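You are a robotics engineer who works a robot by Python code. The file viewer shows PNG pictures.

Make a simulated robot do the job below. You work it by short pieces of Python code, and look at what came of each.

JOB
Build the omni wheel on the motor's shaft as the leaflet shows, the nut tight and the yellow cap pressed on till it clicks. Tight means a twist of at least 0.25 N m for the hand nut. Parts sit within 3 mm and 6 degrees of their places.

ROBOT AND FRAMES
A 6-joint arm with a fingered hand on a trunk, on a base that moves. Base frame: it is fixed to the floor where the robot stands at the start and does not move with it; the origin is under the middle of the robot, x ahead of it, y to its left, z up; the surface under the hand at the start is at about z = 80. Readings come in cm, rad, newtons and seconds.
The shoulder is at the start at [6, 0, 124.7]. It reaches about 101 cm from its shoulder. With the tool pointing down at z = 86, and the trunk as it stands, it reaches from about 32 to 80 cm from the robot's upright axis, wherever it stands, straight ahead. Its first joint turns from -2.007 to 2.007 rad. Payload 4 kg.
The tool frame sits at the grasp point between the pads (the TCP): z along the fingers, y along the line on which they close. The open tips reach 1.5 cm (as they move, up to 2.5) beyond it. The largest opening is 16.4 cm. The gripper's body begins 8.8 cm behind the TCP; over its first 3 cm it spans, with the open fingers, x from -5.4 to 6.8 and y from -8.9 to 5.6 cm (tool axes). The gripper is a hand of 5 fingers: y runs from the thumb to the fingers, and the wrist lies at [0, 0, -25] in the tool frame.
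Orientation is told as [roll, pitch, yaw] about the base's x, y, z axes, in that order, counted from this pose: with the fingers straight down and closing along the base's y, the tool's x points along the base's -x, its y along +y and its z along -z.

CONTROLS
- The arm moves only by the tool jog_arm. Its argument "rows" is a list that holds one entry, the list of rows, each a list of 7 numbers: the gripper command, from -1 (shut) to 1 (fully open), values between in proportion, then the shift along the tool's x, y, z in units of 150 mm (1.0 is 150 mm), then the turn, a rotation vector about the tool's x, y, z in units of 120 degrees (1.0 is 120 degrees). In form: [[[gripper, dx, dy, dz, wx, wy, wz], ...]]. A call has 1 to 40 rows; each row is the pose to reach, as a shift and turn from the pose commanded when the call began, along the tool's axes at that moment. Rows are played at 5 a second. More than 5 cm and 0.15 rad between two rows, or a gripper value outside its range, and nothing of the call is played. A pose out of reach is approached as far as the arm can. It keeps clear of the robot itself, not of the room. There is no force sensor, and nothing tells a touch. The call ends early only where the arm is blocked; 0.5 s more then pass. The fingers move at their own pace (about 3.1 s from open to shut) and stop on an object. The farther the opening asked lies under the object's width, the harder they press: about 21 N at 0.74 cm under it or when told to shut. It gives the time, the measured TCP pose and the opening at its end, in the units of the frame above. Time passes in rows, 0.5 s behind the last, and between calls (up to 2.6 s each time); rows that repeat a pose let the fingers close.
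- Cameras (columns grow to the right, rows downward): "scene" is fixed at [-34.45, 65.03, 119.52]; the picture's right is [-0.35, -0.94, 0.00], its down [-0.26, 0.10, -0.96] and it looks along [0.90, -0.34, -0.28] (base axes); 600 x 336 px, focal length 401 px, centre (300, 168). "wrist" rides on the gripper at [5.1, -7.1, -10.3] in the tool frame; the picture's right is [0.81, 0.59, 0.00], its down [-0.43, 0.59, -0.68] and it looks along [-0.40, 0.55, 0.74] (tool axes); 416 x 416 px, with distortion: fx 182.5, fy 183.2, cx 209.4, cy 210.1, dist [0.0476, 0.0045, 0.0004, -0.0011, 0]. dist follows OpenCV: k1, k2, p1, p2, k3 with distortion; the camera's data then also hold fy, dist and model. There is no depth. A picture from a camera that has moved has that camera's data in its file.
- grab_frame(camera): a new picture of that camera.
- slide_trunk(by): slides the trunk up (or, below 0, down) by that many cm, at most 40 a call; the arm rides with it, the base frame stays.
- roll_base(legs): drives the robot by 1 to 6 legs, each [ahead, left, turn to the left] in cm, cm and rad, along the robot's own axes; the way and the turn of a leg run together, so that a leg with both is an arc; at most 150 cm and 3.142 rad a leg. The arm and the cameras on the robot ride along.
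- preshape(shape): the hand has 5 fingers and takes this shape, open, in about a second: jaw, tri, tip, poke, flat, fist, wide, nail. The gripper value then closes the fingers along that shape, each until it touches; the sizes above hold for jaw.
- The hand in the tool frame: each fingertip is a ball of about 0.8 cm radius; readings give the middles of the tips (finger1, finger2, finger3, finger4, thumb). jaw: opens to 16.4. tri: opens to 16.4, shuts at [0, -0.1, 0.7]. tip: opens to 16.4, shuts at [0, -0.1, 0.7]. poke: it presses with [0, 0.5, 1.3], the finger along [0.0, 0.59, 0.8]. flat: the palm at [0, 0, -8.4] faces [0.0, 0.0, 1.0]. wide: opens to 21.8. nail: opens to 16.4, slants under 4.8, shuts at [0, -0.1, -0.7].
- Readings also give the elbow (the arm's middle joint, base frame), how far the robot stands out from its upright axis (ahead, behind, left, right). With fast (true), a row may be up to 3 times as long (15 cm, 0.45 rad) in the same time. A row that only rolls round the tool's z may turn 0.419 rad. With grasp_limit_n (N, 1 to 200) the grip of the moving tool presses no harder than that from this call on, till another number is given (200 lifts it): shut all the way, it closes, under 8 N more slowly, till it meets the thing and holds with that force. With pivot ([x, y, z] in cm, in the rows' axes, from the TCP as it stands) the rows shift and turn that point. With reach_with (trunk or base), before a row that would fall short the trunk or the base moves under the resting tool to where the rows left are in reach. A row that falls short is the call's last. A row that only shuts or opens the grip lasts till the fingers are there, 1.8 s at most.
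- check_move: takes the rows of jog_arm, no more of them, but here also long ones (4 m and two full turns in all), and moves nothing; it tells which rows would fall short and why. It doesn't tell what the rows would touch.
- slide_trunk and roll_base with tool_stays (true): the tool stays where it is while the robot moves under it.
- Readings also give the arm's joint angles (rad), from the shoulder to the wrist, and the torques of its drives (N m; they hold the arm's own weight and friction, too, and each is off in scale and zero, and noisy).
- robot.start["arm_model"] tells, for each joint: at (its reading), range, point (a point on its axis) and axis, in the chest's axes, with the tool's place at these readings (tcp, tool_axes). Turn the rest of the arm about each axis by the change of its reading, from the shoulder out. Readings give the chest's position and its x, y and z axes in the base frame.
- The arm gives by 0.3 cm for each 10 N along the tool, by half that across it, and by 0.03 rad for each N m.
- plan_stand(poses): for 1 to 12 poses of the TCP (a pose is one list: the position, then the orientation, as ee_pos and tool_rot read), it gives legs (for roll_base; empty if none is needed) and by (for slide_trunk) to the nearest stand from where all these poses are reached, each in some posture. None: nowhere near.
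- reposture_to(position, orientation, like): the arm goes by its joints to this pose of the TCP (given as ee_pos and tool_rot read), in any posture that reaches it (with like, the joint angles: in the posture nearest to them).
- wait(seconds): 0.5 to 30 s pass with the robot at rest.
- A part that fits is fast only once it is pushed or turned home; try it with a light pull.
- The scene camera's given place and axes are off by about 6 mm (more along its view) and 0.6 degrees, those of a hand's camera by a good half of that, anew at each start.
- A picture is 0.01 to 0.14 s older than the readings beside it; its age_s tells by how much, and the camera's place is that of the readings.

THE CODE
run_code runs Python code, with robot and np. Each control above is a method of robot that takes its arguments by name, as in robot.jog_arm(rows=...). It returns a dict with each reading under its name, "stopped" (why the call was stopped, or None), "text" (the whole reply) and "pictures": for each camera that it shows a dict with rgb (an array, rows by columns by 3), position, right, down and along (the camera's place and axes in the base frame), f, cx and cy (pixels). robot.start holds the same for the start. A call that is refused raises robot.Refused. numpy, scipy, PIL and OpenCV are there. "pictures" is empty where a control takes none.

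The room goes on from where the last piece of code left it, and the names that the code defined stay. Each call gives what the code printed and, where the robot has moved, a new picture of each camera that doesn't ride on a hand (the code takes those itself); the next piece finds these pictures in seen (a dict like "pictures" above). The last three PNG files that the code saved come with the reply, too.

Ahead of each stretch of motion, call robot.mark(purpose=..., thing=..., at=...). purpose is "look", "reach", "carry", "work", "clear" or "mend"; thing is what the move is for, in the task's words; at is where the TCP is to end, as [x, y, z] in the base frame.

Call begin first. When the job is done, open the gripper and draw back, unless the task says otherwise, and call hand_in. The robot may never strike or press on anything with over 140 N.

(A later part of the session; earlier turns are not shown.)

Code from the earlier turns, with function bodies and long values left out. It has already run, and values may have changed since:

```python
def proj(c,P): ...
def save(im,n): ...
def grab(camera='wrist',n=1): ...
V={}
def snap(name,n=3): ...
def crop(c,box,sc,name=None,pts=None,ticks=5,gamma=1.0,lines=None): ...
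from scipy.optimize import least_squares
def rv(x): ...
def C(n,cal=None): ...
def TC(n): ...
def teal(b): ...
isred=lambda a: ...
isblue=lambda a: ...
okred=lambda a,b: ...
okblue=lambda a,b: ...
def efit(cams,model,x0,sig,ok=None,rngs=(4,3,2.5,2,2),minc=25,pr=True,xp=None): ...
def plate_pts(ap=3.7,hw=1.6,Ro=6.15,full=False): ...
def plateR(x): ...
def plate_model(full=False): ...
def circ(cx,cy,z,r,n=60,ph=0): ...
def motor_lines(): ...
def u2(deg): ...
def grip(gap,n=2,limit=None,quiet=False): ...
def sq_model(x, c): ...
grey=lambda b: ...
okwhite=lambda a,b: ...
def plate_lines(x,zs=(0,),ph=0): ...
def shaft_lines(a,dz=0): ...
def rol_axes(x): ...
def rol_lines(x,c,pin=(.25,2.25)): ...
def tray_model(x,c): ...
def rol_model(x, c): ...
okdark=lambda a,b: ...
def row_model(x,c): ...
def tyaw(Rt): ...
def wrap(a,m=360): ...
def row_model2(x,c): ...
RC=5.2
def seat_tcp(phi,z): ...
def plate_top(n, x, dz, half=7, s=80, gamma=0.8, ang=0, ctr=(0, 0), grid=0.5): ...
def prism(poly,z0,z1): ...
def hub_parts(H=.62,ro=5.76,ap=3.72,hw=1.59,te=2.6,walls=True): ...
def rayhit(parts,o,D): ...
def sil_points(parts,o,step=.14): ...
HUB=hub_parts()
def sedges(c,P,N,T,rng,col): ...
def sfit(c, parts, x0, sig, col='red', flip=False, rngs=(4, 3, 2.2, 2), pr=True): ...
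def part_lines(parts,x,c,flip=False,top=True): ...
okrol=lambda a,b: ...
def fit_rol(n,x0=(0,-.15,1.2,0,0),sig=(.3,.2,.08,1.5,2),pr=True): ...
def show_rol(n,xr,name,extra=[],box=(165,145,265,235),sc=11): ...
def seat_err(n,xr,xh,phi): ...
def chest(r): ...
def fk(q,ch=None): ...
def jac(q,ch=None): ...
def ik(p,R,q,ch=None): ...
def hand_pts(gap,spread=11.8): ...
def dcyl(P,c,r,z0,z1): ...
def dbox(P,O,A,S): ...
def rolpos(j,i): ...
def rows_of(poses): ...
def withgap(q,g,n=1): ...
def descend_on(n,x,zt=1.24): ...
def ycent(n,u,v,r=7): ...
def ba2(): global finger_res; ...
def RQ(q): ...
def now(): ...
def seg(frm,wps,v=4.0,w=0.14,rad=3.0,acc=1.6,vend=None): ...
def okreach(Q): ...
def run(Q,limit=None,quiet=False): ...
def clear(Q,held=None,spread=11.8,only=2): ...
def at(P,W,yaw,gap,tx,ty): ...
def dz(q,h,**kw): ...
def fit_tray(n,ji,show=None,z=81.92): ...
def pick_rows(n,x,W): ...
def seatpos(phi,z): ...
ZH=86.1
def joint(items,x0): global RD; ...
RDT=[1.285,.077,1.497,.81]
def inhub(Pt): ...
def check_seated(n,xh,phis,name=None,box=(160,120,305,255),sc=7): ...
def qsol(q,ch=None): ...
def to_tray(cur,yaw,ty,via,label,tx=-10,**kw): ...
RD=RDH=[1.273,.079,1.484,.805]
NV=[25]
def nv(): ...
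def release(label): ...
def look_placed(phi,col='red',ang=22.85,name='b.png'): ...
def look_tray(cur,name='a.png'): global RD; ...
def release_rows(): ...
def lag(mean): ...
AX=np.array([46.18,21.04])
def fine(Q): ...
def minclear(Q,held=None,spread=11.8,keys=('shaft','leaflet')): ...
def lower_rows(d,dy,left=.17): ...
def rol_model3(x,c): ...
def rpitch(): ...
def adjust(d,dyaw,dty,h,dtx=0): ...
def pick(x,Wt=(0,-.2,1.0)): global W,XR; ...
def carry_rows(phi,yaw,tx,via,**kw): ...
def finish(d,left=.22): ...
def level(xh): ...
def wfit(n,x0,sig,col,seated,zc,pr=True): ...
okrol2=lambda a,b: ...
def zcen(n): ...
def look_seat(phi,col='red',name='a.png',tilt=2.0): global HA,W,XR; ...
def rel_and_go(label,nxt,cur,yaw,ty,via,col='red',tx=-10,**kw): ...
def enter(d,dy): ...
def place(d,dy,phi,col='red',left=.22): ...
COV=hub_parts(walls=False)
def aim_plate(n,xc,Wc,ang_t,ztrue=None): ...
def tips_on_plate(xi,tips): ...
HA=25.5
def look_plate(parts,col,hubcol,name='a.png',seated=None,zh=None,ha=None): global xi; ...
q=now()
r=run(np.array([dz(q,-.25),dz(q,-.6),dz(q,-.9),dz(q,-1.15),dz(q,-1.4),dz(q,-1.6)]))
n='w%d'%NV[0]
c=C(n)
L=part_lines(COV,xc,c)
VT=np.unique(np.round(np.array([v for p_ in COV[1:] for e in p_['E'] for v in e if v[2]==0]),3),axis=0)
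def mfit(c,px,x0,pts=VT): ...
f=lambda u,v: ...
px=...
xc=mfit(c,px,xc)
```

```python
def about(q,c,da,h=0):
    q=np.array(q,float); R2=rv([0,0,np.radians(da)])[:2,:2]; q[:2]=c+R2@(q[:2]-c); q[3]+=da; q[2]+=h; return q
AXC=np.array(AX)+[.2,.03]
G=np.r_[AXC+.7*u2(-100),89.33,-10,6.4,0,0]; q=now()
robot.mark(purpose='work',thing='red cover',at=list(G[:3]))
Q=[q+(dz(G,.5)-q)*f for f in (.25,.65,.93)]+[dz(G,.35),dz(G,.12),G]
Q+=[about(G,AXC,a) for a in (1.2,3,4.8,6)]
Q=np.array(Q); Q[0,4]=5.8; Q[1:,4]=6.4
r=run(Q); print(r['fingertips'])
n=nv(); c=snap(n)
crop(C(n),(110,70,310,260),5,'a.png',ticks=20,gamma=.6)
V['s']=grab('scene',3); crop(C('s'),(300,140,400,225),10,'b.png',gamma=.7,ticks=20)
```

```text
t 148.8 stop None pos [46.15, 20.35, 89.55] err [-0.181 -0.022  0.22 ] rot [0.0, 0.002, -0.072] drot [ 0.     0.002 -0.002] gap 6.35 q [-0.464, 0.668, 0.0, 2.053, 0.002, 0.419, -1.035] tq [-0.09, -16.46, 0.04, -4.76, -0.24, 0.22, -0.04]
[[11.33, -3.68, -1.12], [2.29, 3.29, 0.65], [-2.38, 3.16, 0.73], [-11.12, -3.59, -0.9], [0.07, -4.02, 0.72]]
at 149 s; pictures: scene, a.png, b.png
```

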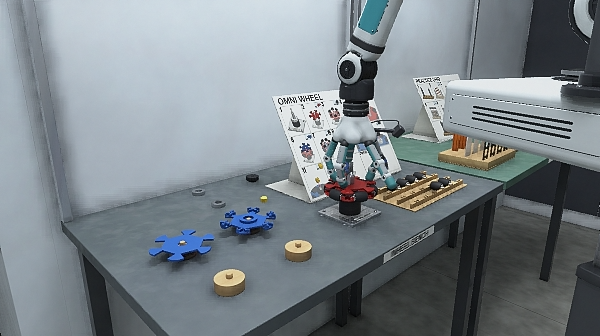

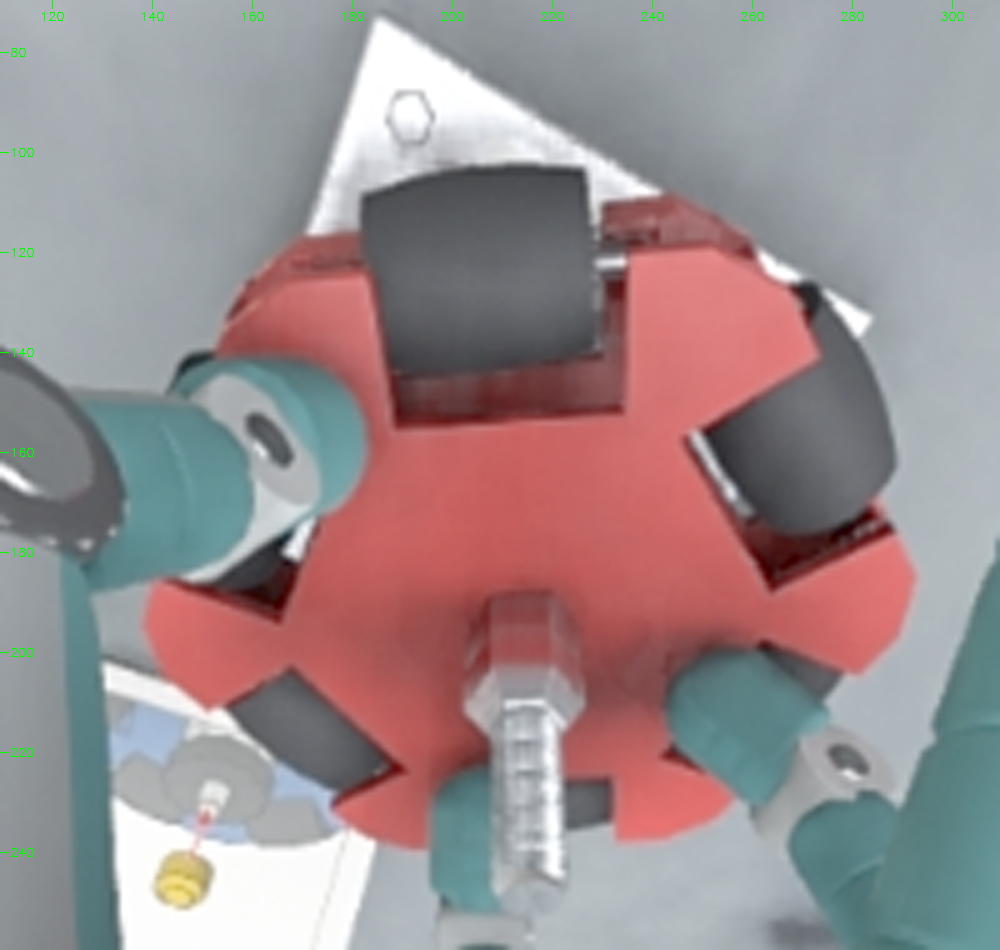

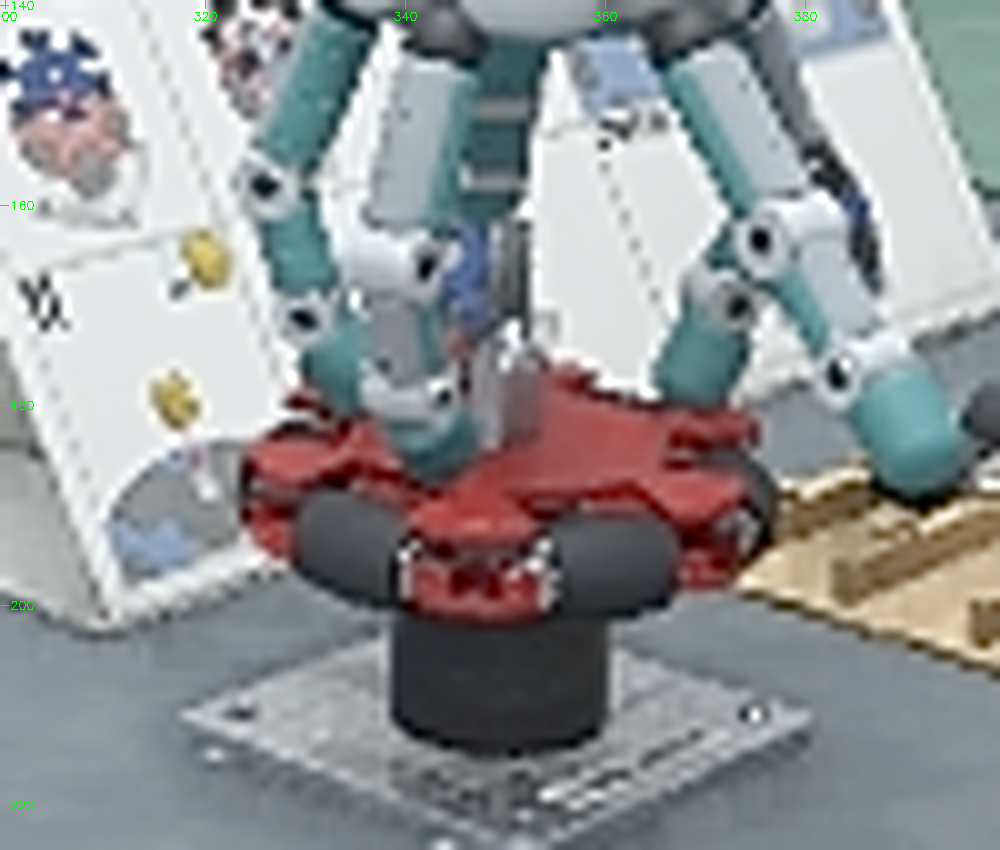

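```python
n='w%d'%NV[0]; c=C(n)
f=lambda u,v:(u/5+110-.5,v/5+70-.5)
px=[f(*a) for a in [(396,429),(626,413),(686,435),(773,590),(755,642),(283,622),(290,667),(406,772),(612,778),(821,357),(893,531),(863,674),(615,839),(332,802),(215,708),(628,252),(368,268)]]
xc=mfit(c,px,xc)
xm=efit([c],sq_model,[*AX,80.68,22.85,5.45],[.3,.3,.03,.3,.001],okwhite)
crop(c,(165,90,305,200),8,'a.png',ticks=20,gamma=.55)
crop(c,(165,90,305,200),8,'b.png',ticks=20,gamma=.55,lines=part_lines(COV,xc,c)+part_lines(HUB,np.r_[xc[:2],zcen(n),HA,0,0],c))
print(zcen(n))
```

```text
mfit [46.131 21.128 87.96  24.184 -0.413  0.716] res [-0.  -0.2 -0.4 -0.2 -0.6  1.  -0.1  0.3  2.  -0.8 -0.4 -0.2  0.9 -0.4  0.6 -0.8  1.1 -0.7  0.7  0.1  1.5 -0.4 -0.4  0.7  0.3  0.2 -0.6  0.9 -0.8
  0.9 -0.1  0.   0.3  1. ] sd [0.016 0.024 0.041 0.159 0.368 0.387]
fit [46.221 21.165 80.69  23.037  5.45 ] n 35 med 0.104 sd [0.01  0.01  0.029 0.129 0.001]
86.12572493100376
at 149 s; pictures: a.png, b.png
```

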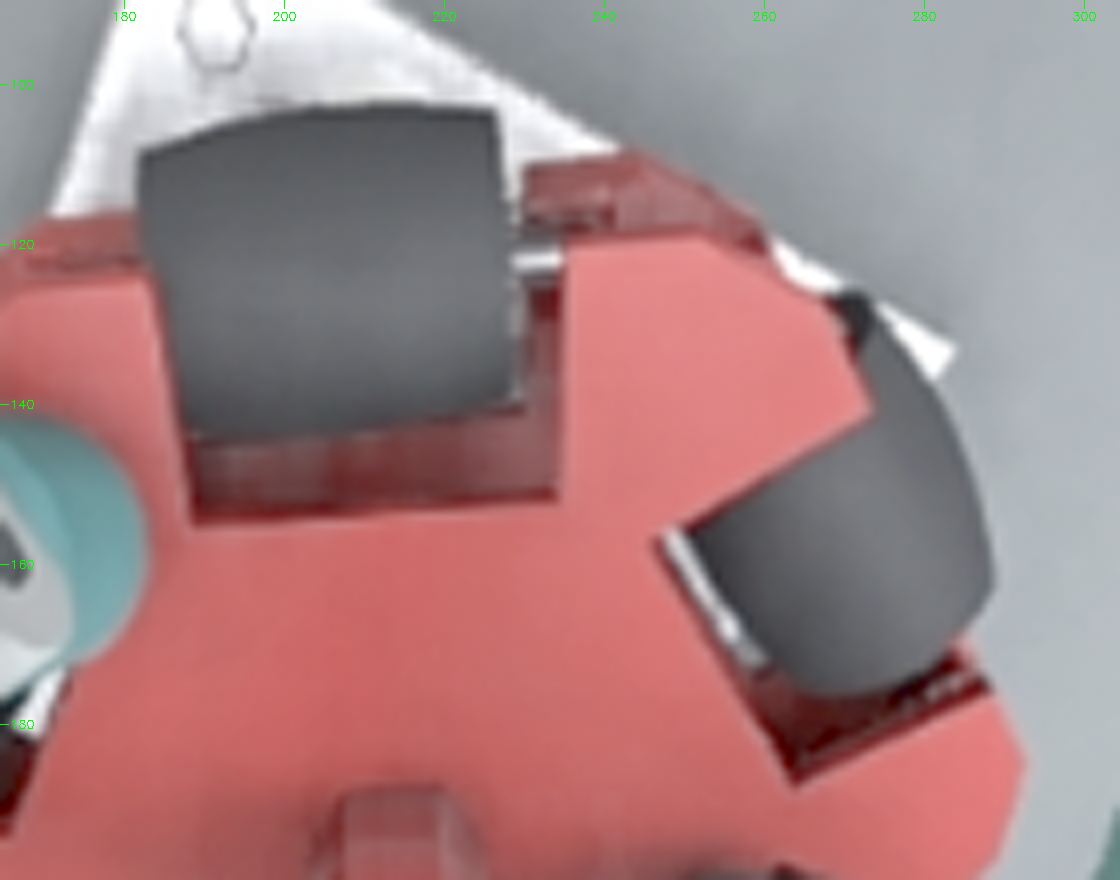

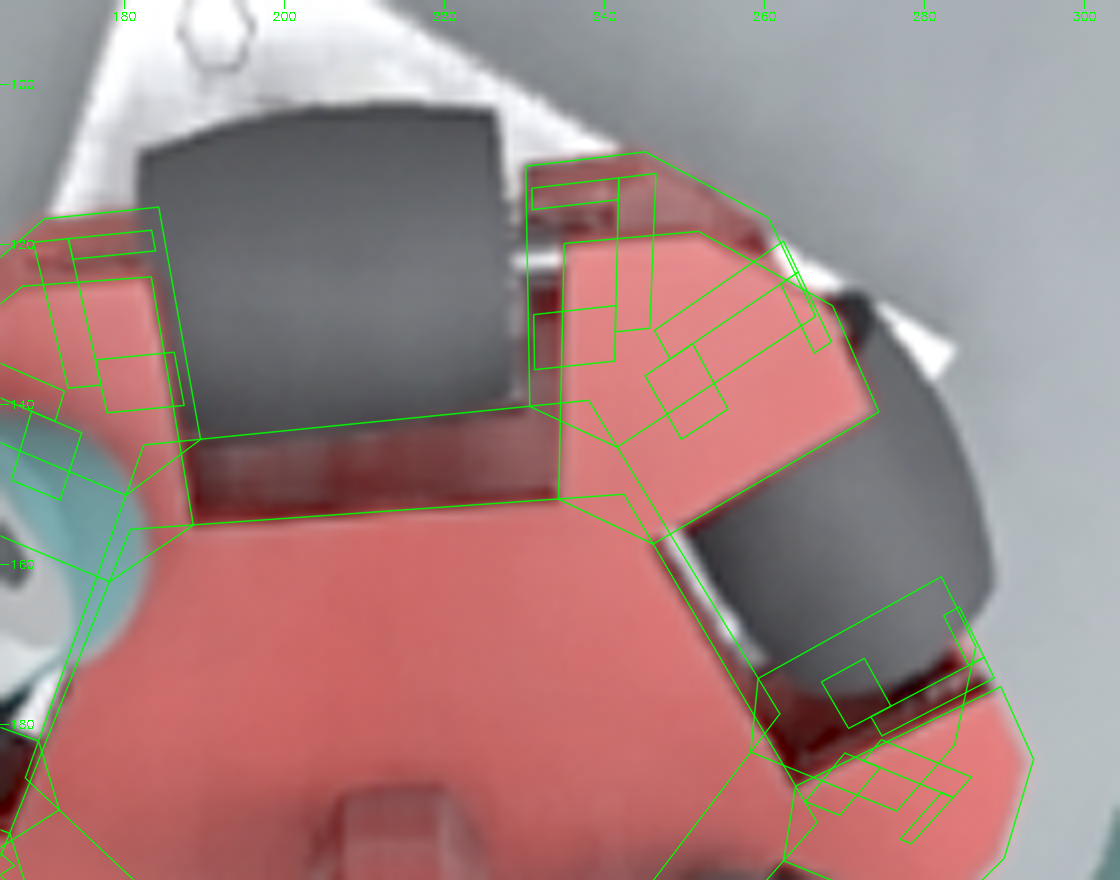

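```python
q=now(); WP=np.array([2.12,-.69,.42])
H=at([AX[0],AX[1]+.03,87.9],WP,-27.2,14.2,0,0); Hh=dz(H,90.0-H[2])
robot.mark(purpose='mend',thing='red cover',at=list(H[:3]))
Q=[about(q,AXC,a) for a in (-1.2,-3.2,-5.2,-6.6)]
a=Q[-1]; Q+=[dz(a,.35),dz(a,.8,gap=7.4)]; a=Q[-1]
for f in np.linspace(0,1,8)[1:]:
    s_=f*f*(3-2*f); b=a+(Hh-a)*s_; b[4]=7.4+(14.2-7.4)*f; Q.append(b)
Q.append(Hh); Q=np.array(Q); print(Q[[0,3,5,-1]],minclear(Q))
r=run(Q); print(r['fingertips'])
n=nv(); c=snap(n); c=C(n)
xm=efit([c],sq_model,[*AX,80.68,22.85,5.45],[.3,.3,.03,.3,.001],okwhite)
xc=sfit(c,COV,[*xm[:2],87.9,21,0,0],[.1,.1,.2,5,1,1])
crop(c,(130,80,330,260),5,'a.png',ticks=20,gamma=.6)
crop(c,(130,80,330,260),5,'b.png',ticks=20,gamma=.6,lines=part_lines(COV,xc,c))
V['s']=grab('scene',3); crop(C('s'),(300,140,400,225),10,'c.png',gamma=.7,ticks=20)
```

```text
[[ 46.317  20.373  89.33   -5.2     6.4     0.      0.   ]
 [ 46.251  20.382  89.33  -10.6     6.4     0.      0.   ]
 [ 46.251  20.382  90.13  -10.6     7.4     0.      0.   ]
 [ 48.521  20.825  90.    -27.2    14.2     0.      0.   ]] {'shaft': 1.61, 'leaflet': 4.63}
t 152.1 stop None pos [48.32, 20.74, 90.04] err [-0.201 -0.085  0.04 ] rot [-0.001, 0.0, -0.475] drot [-0.001  0.    -0.   ] gap 12.25 q [-0.452, 0.684, 0.0, 1.993, 0.0, 0.463, -0.644] tq [0.39, -19.57, 0.19, -6.71, -0.1, 0.06, -0.06]
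[[11.33, -3.68, -1.12], [4.21, 5.72, 0.76], [-4.21, 5.7, 0.7], [-11.2, -3.72, -1.01], [0.01, -7.17, 0.65]]
fit [46.123 21.079 80.67  23.256  5.45 ] n 15 med 0.126 sd [0.011 0.014 0.029 0.103 0.001]
sfit [46.071 21.027 87.942 23.029  0.165  0.193 -0.183] n 147 med 0.131 sd [0.006 0.006 0.012 0.077 0.116 0.124]
at 152 s; pictures: scene, a.png, b.png, c.png
```

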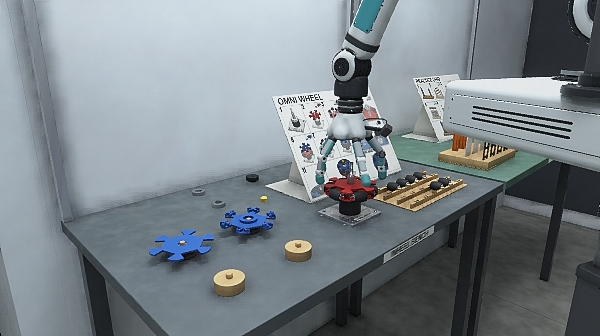

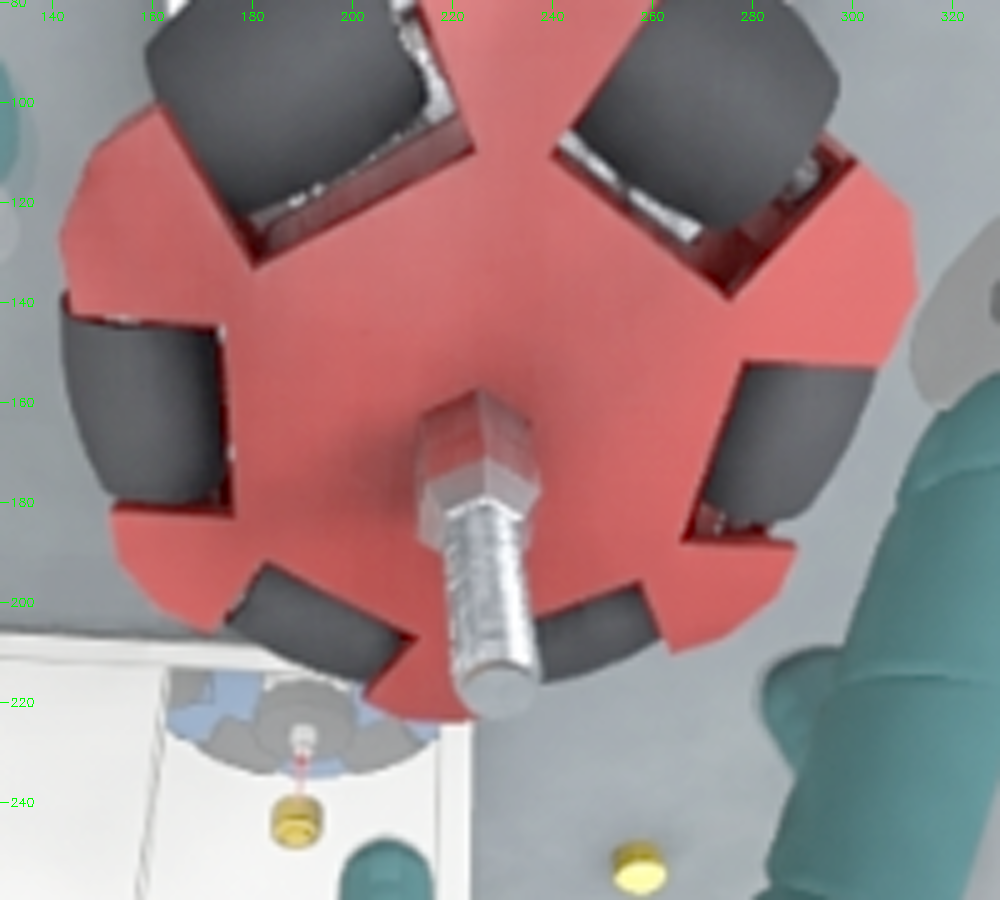

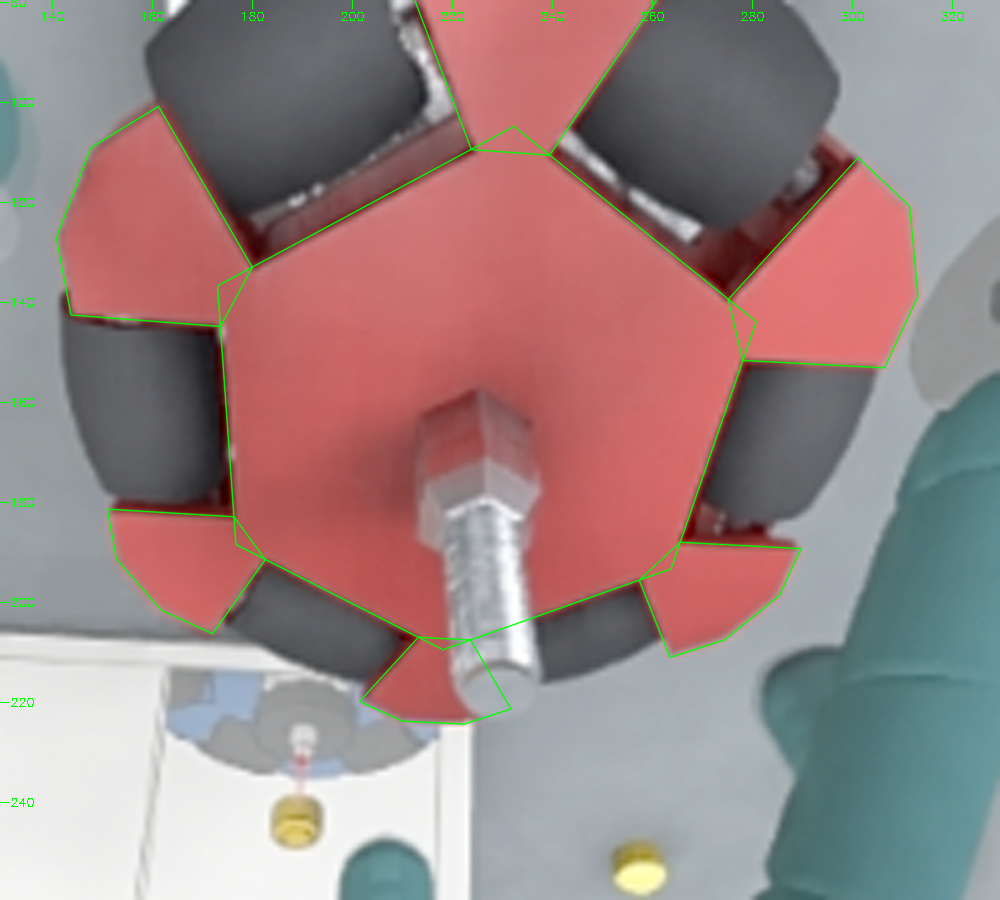

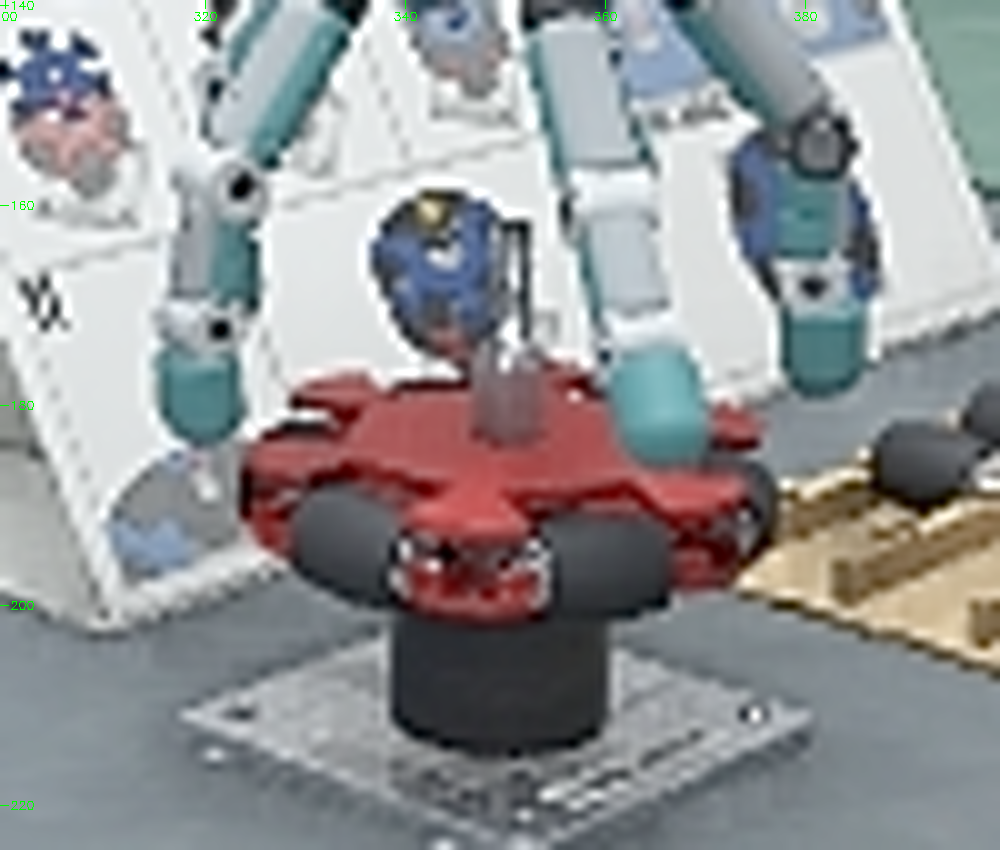

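```python
n=nv(); snap(n,6); c=C(n)
xm=efit([c],sq_model,[*AX,80.68,22.85,5.45],[.3,.3,.03,.3,.001],okwhite)
xc=sfit(c,COV,xc,[.1,.1,.2,5,1,1])
crop(c,(125,30,330,240),5,'a.png',ticks=20,gamma=.55)
def hexl(c,ctr,a,R=.895,zs=(87.94,89.65)):
    L=[proj(c,circ(*ctr,z,R,6,a)) for z in zs]
    for k in range(6): L.append(proj(c,np.array([np.r_[ctr+R*u2(a+60*k),z] for z in zs])))
    return L
im1=crop(c,(205,150,250,230),12,None,ticks=10,gamma=1.0)
im2=crop(c,(205,150,250,230),12,None,ticks=10,gamma=1.0,lines=hexl(c,xc[:2],23.2))
save(np.hstack([im1,im2]),'b.png')
print(RD,RDH,RDT)
```

```text
fit [46.12  21.076 80.671 23.251  5.45 ] n 16 med 0.126 sd [0.011 0.014 0.028 0.099 0.001]
sfit [46.076 21.025 87.937 23.105  0.214  0.264 -0.15 ] n 150 med 0.15 sd [0.006 0.006 0.013 0.094 0.125 0.135]
[1.273, 0.079, 1.484, 0.805] [1.273, 0.079, 1.484, 0.805] [1.285, 0.077, 1.497, 0.81]
at 152 s; pictures: a.png, b.png
```

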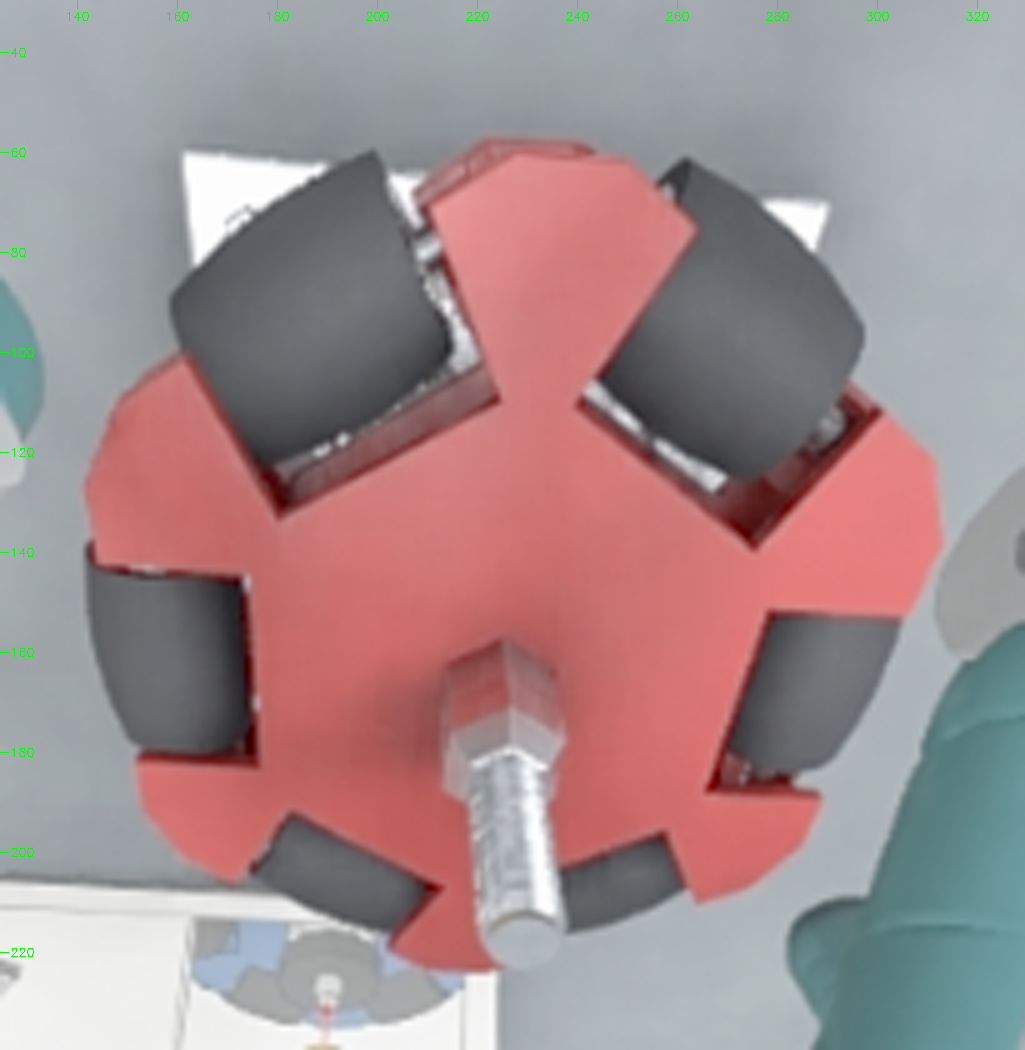

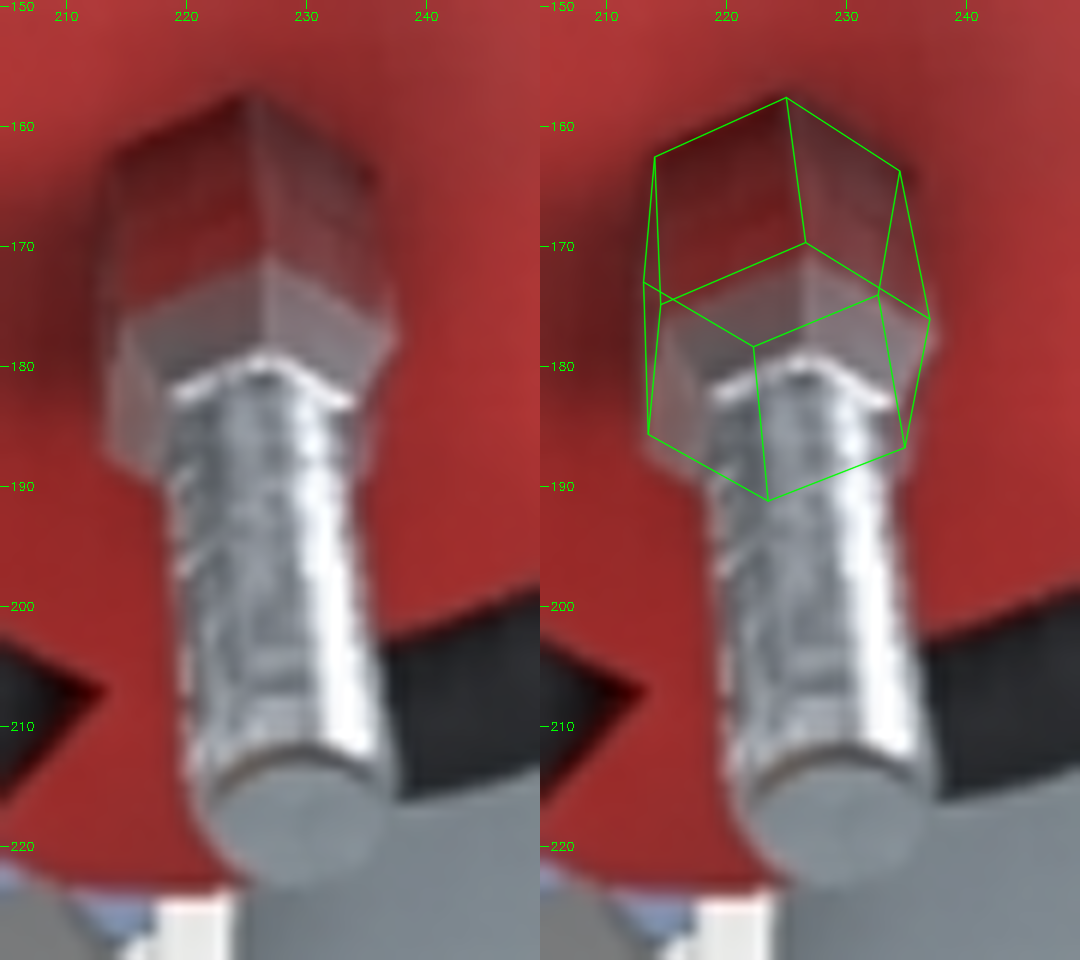

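```python
def roller_offsets(n,ctr,ang,zr,name='a.png',box=(125,30,330,240),sc=5,cov=None):
    c=C(n); L=[]; out=[]
    for ph in ang+30+60*np.arange(6):
        S=np.r_[ctr+RC*u2(ph),zr]
        x=efit([c],rol_model3,[*(S+.15*np.r_[u2(ph+90),0]),ph+92,0],[.3,.3,.03,1.5,.5],okrol,rngs=(3.5,2.5,2,1.6),pr=False); d=x[:3]-S
        print('seat %.0f: radial %.2f tang %.2f up %.2f yaw %.1f pitch %.1f n %d'%(ph,d[:2]@u2(ph),d[:2]@u2(ph+90),d[2],x[3]-ph-90,x[4],efit.M[0][2].sum()))
        L+=rol_lines(np.r_[x,RD],c,(.25,2.15))[:4]; out.append(d[:2]@u2(ph+90))
    crop(c,box,sc,name,ticks=20,gamma=.55,lines=L); return out
o=roller_offsets(n,xc[:2],xc[3],zcen(n)+.35)
xh=np.r_[xc[:2],zcen(n),25.5,0,0]
ims=[crop(c,(170,50,310,145),6,None,ticks=20,gamma=.55,lines=l) for l in (None,part_lines(HUB,xh,c))]
save(np.vstack(ims),'b.png')
```

```text
seat 53: radial -0.02 tang 0.16 up -0.00 yaw 2.0 pitch 0.0 n 21
seat 113: radial -0.01 tang 0.12 up 0.00 yaw 0.5 pitch 0.1 n 31
seat 173: radial -0.06 tang 0.20 up 0.00 yaw 1.7 pitch -0.0 n 60
seat 233: radial -0.03 tang 0.19 up 0.08 yaw 1.3 pitch 0.4 n 79
seat 293: radial -0.05 tang 0.29 up 0.05 yaw 4.4 pitch 4.3 n 44
seat 353: radial -0.66 tang -0.09 up 0.73 yaw 3.5 pitch -0.1 n 42
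at 152 s; pictures: a.png, b.png
```

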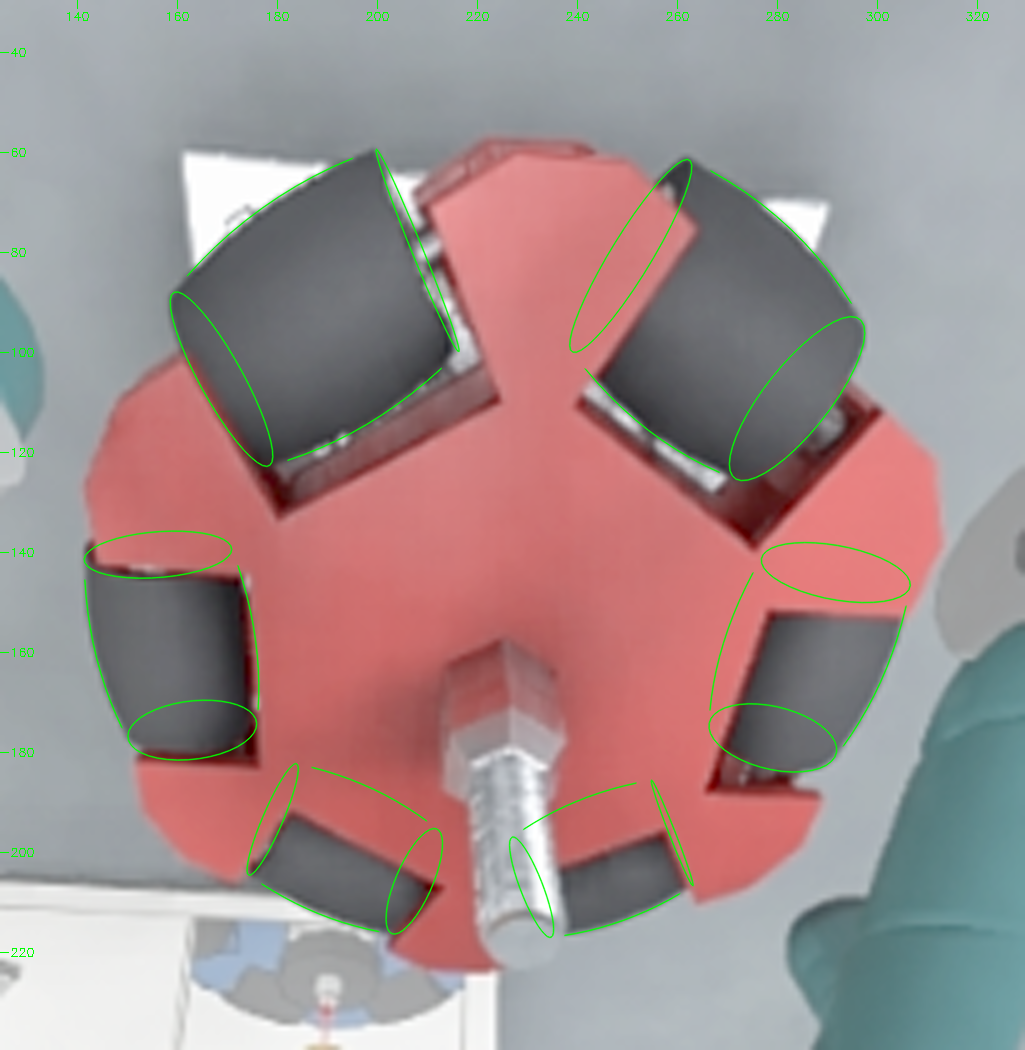

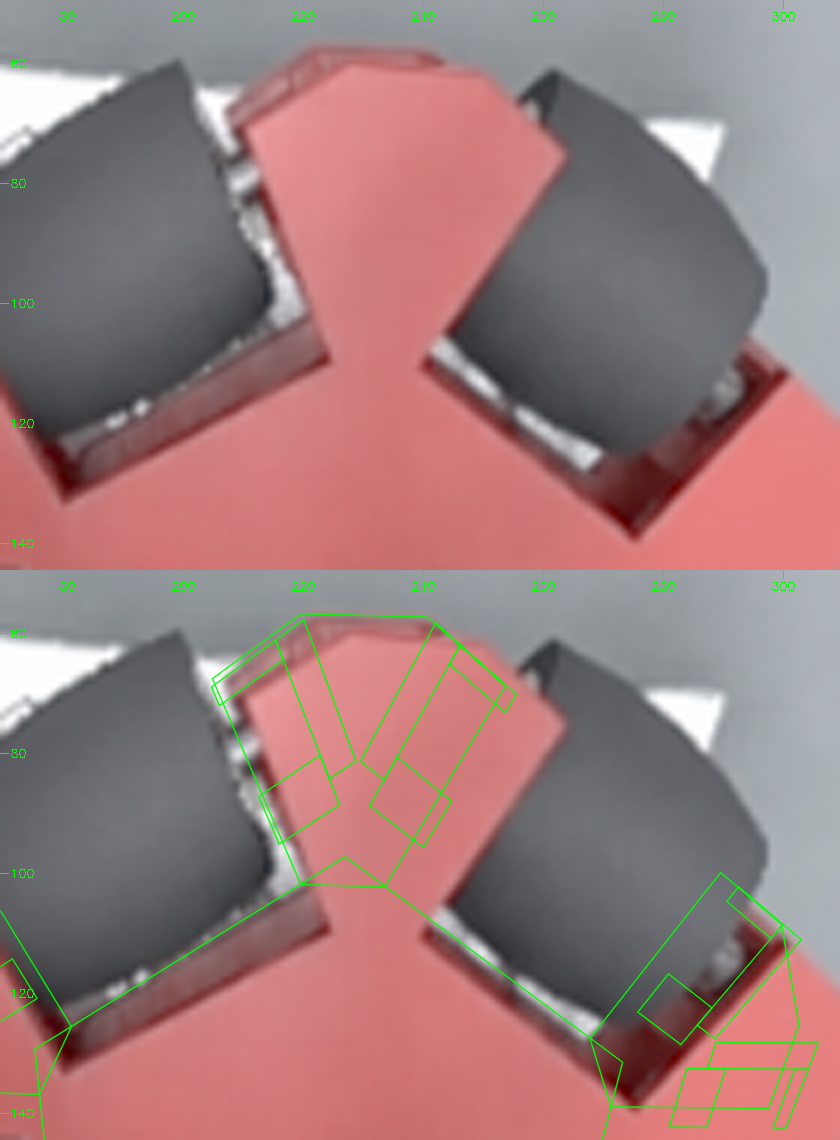

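```python
G=aim_plate(n,xc,WP,12); print(G,now())
G[2]-=.05
q=now(); robot.mark(purpose='mend',thing='red cover',at=list(G[:3]))
h=q[2]-G[2]
Q=np.array([dz(G,.8*h),dz(G,.4*h),dz(G,.1*h),G,dz(G,0,gap=13.3),dz(G,0,gap=12.0),dz(G,0,gap=12.0)])
r=run(Q,limit=5); print(r['fingertips'])
n=nv(); snap(n); c=C(n)
xi=sfit(TC(n),COV,[*WP,12,0,0],[1,1,1,5,3,3],flip=True)
tips_on_plate(xi,r['fingertips'])
xc=sfit(c,COV,xc,[.2,.2,.2,5,1,1])
crop(c,(120,40,340,260),4,'a.png',ticks=20,gamma=.6,lines=part_lines(COV,xc,c))
V['s']=grab('scene',3); crop(C('s'),(300,140,400,225),10,'c.png',gamma=.7,ticks=20)
```

```text
[ 48.501  20.88   88.293 -25.105  14.2     0.      0.   ] [ 48.521  20.825  90.    -27.2    14.2     0.      0.   ]
t 155.1 stop None pos [48.3, 20.7, 88.24] err [-0.201 -0.18  -0.003] rot [-0.004, 0.001, -0.439] drot [-0.003  0.003 -0.001] gap 12.62 q [-0.454, 0.73, 0.0, 1.977, -0.002, 0.435, -0.675] tq [0.73, -20.09, 0.26, -7.54, -0.07, -0.1, -0.07]
[[10.28, -3.29, -0.19], [4.16, 5.97, 0.51], [-4.02, 5.52, 0.74], [-9.98, -3.26, -0.03], [-0.01, -7.29, 0.74]]
sfit [ 2.096 -0.762  0.271 11.747 -0.496  0.022 -0.257] n 108 med 0.168 sd [0.005 0.01  0.016 0.058 0.186 0.162]
0 r 8.61 off arm -29.8 deg; notch radial 8.61 tang 0.03
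1 r 6.91 off arm 0.9 deg; notch radial 6.03 tang -3.36
2 r 8.67 off arm 3.1 deg; notch radial 7.73 tang -3.92
3 r 12.36 off arm 0.6 deg; notch radial 10.77 tang -6.07
4 r 6.99 off arm 0.7 deg; notch radial 6.10 tang -3.42
sfit [46.065 21.019 87.929 23.651  0.996 -0.612 -0.16 ] n 109 med 0.24 sd [0.006 0.01  0.026 0.074 0.15  0.245]
at 155 s; pictures: scene, a.png, c.png
```

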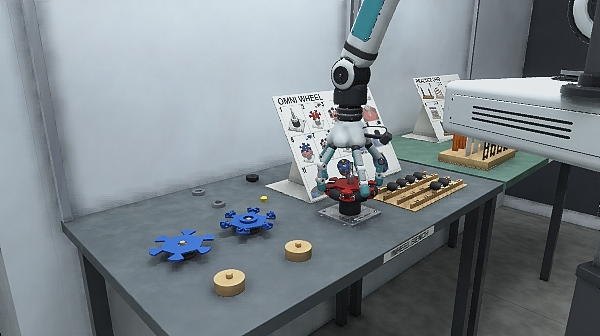

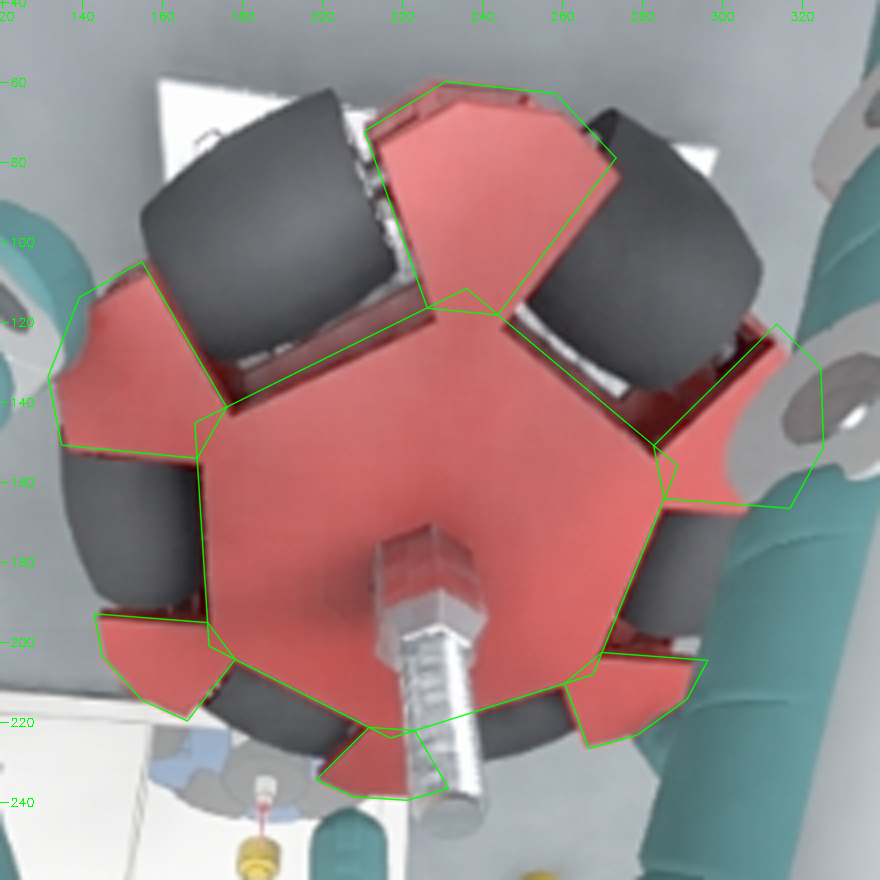

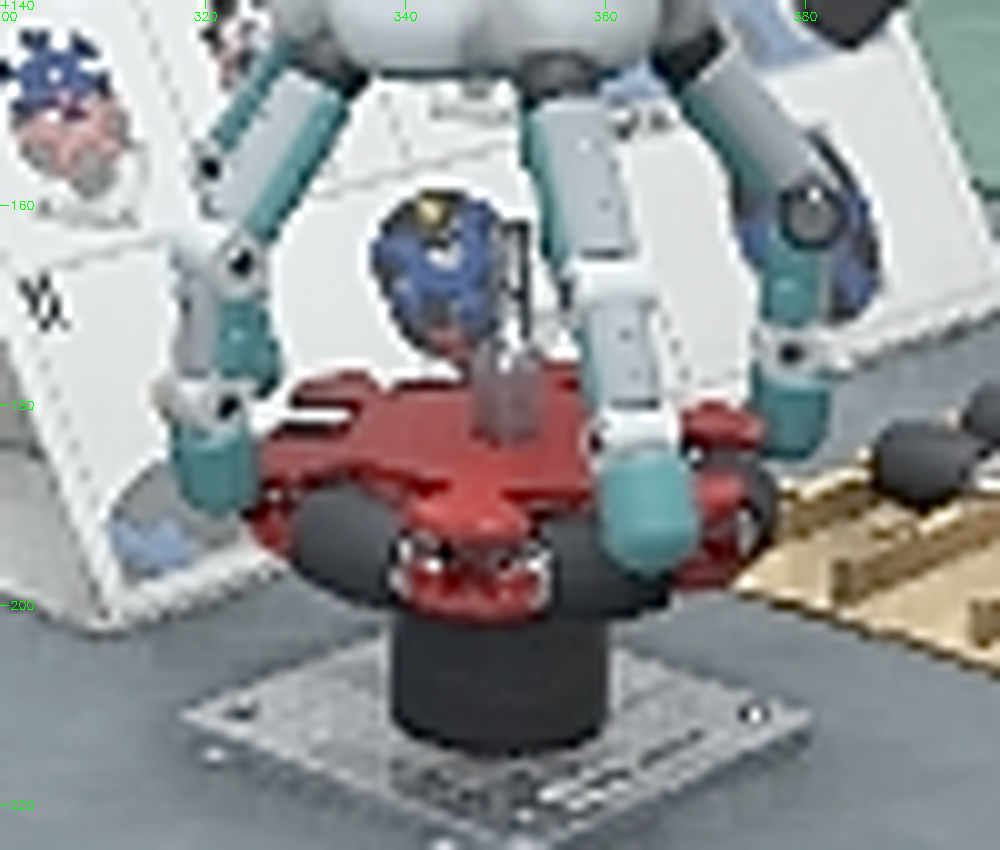

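```python
from scipy.ndimage import map_coordinates, gaussian_filter1d
def cov_pts():
    P=[];N=[]
    for k in range(6):
        a=30+60*k; n_=u2(a); t_=u2(a+90)
        for s in np.linspace(-1.3,1.3,10): P.append(3.72*n_+s*t_); N.append(n_)
        for sg in (-1,1):
            for s in np.linspace(4.0,5.55,7): P.append(s*n_+sg*1.59*t_); N.append(-sg*t_)
    return np.c_[np.array(P),np.zeros(len(P))],np.c_[np.array(N),np.zeros(len(P))]
CP,CN=cov_pts()
def cfit(c,x0,sig,col='red',flip=False,pr=True):
    im=c['rgb'].astype(float); S=im[...,0]-im[...,1] if col=='red' else im[...,2]-im[...,0]
    Y=im[...,0] if col=='red' else im[...,2]
    Fm=np.diag([1,-1,-1]) if flip else np.eye(3); x=np.r_[x0[:6],0.]; xp=x.copy(); sig=np.r_[sig,.2]
    for rg in (4,3,2.2,2):
        R=plateR(x)@Fm; A=proj(c,CP@R.T+x[:3]); T=proj(c,(CP+.05*np.cross([0,0,1],CN))@R.T+x[:3])-A; T/=np.linalg.norm(T,axis=1)[:,None]
        nn=np.c_[T[:,1],-T[:,0]]; nn*=np.sign(np.sum(nn*(proj(c,(CP+.05*CN)@R.T+x[:3])-A),1))[:,None]
        s=np.arange(-rg-2,rg+2.01,.2); U=A[:,None]+s[None,:,None]*nn[:,None]
        pf=map_coordinates(S,[U[...,1],U[...,0]],order=3,mode='nearest'); py=map_coordinates(Y,[U[...,1],U[...,0]],order=3,mode='nearest')
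        gr=map_coordinates(im[...,1]-im[...,0],[U[...,1],U[...,0]],order=1,mode='nearest') if col=='red' else map_coordinates(im[...,1]-im[...,2],[U[...,1],U[...,0]],order=1,mode='nearest')
        g=-np.gradient(gaussian_filter1d(py,2,axis=1),axis=1)*5; g[:,:10]=0; g[:,-10:]=0; k=g.argmax(1); i=np.arange(len(k))
        ok=(pf[i,np.maximum(k-10,0)]>70)&(g[i,k]>14)&(k>10)&(k<len(s)-11)&(gr[i,np.minimum(k+10,len(s)-1)]<12)
        m=A+s[k][:,None]*nn
        f=lambda x:np.r_[(np.sum((proj(c,CP[ok]@(plateR(x)@Fm).T+x[:3])-m[ok])*nn[ok],1)+x[6])/.3,(x-xp)/sig]
        so=least_squares(f,x,loss='cauchy',f_scale=1.5,x_scale=sig); x=so.x
    if pr: print('cfit',x,'n',ok.sum(),'med %.2f'%(np.median(np.abs(so.fun[:-7]))*.3),'sd',np.sqrt(np.diag(np.linalg.pinv(so.jac.T@so.jac)))[:6])
    return x
xc=cfit(C(n),[*xc[:3],23.2,0,0],[.2,.2,.2,5,2,2])
q=now(); ctr=q[:2]+(RQ(q)@np.r_[2.1,-.7,0])[:2]
da=25.0-xc[3]; print(da)
r=run(np.array([dz(q,.2),dz(q,.35),about(q,ctr,da*.5,.35),about(q,ctr,da,.35)])); print(r['fingertips'])
n=nv(); snap(n); c=C(n)
xm=efit([c],sq_model,[*AX,80.68,22.85,5.45],[.3,.3,.03,.3,.001],okwhite)
xc=cfit(c,[*xc[:2],88.2,25,0,0],[.2,.2,.3,5,3,3])
o=roller_offsets(n,xc[:2],xc[3],zcen(n)+.35,name='b.png',box=(120,40,340,260),sc=4)
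crop(c,(120,40,340,260),4,'a.png',ticks=20,gamma=.6,lines=part_lines(COV,xc,c))
```

```text
cfit [46.164 21.113 87.925 22.727 -0.162 -0.029 -0.313] n 124 med 0.11 sd [0.006 0.005 0.01  0.055 0.123 0.113]
2.272973908662891
t 156.4 stop None pos [48.24, 20.91, 88.5] err [-0.27  -0.058 -0.093] rot [-0.006, 0.003, -0.401] drot [-0.004  0.005 -0.002] gap 13.12 q [-0.457, 0.724, 0.0, 1.976, -0.003, 0.445, -0.709] tq [1.12, -19.99, 0.0, -7.49, -0.2, -0.3, -0.09]
[[9.23, -3.03, 0.25], [4.16, 5.97, 0.51], [-3.88, 5.43, 0.65], [-9.34, -2.98, 0.24], [-0.01, -7.29, 0.74]]
fit [46.155 21.098 80.68  23.018  5.45 ] n 14 med 0.1 sd [0.015 0.014 0.03  0.142 0.001]
cfit [46.123 21.047 88.278 24.713 -1.195 -3.319 -0.282] n 122 med 0.10 sd [0.006 0.005 0.011 0.064 0.135 0.124]
seat 55: radial -0.13 tang 0.01 up -0.00 yaw 0.6 pitch 0.0 n 24
seat 115: radial -0.16 tang -0.02 up 0.00 yaw 2.2 pitch -0.0 n 13
seat 175: radial -0.06 tang 0.07 up -0.02 yaw 0.0 pitch 0.1 n 57
seat 235: radial -0.02 tang 0.05 up -0.01 yaw -0.0 pitch 0.4 n 73
seat 295: radial -0.03 tang 0.01 up -0.02 yaw -0.2 pitch -0.1 n 38
seat 355: radial -0.09 tang -0.02 up -0.00 yaw 0.4 pitch 0.1 n 25
at 156 s; pictures: scene, b.png, a.png
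```

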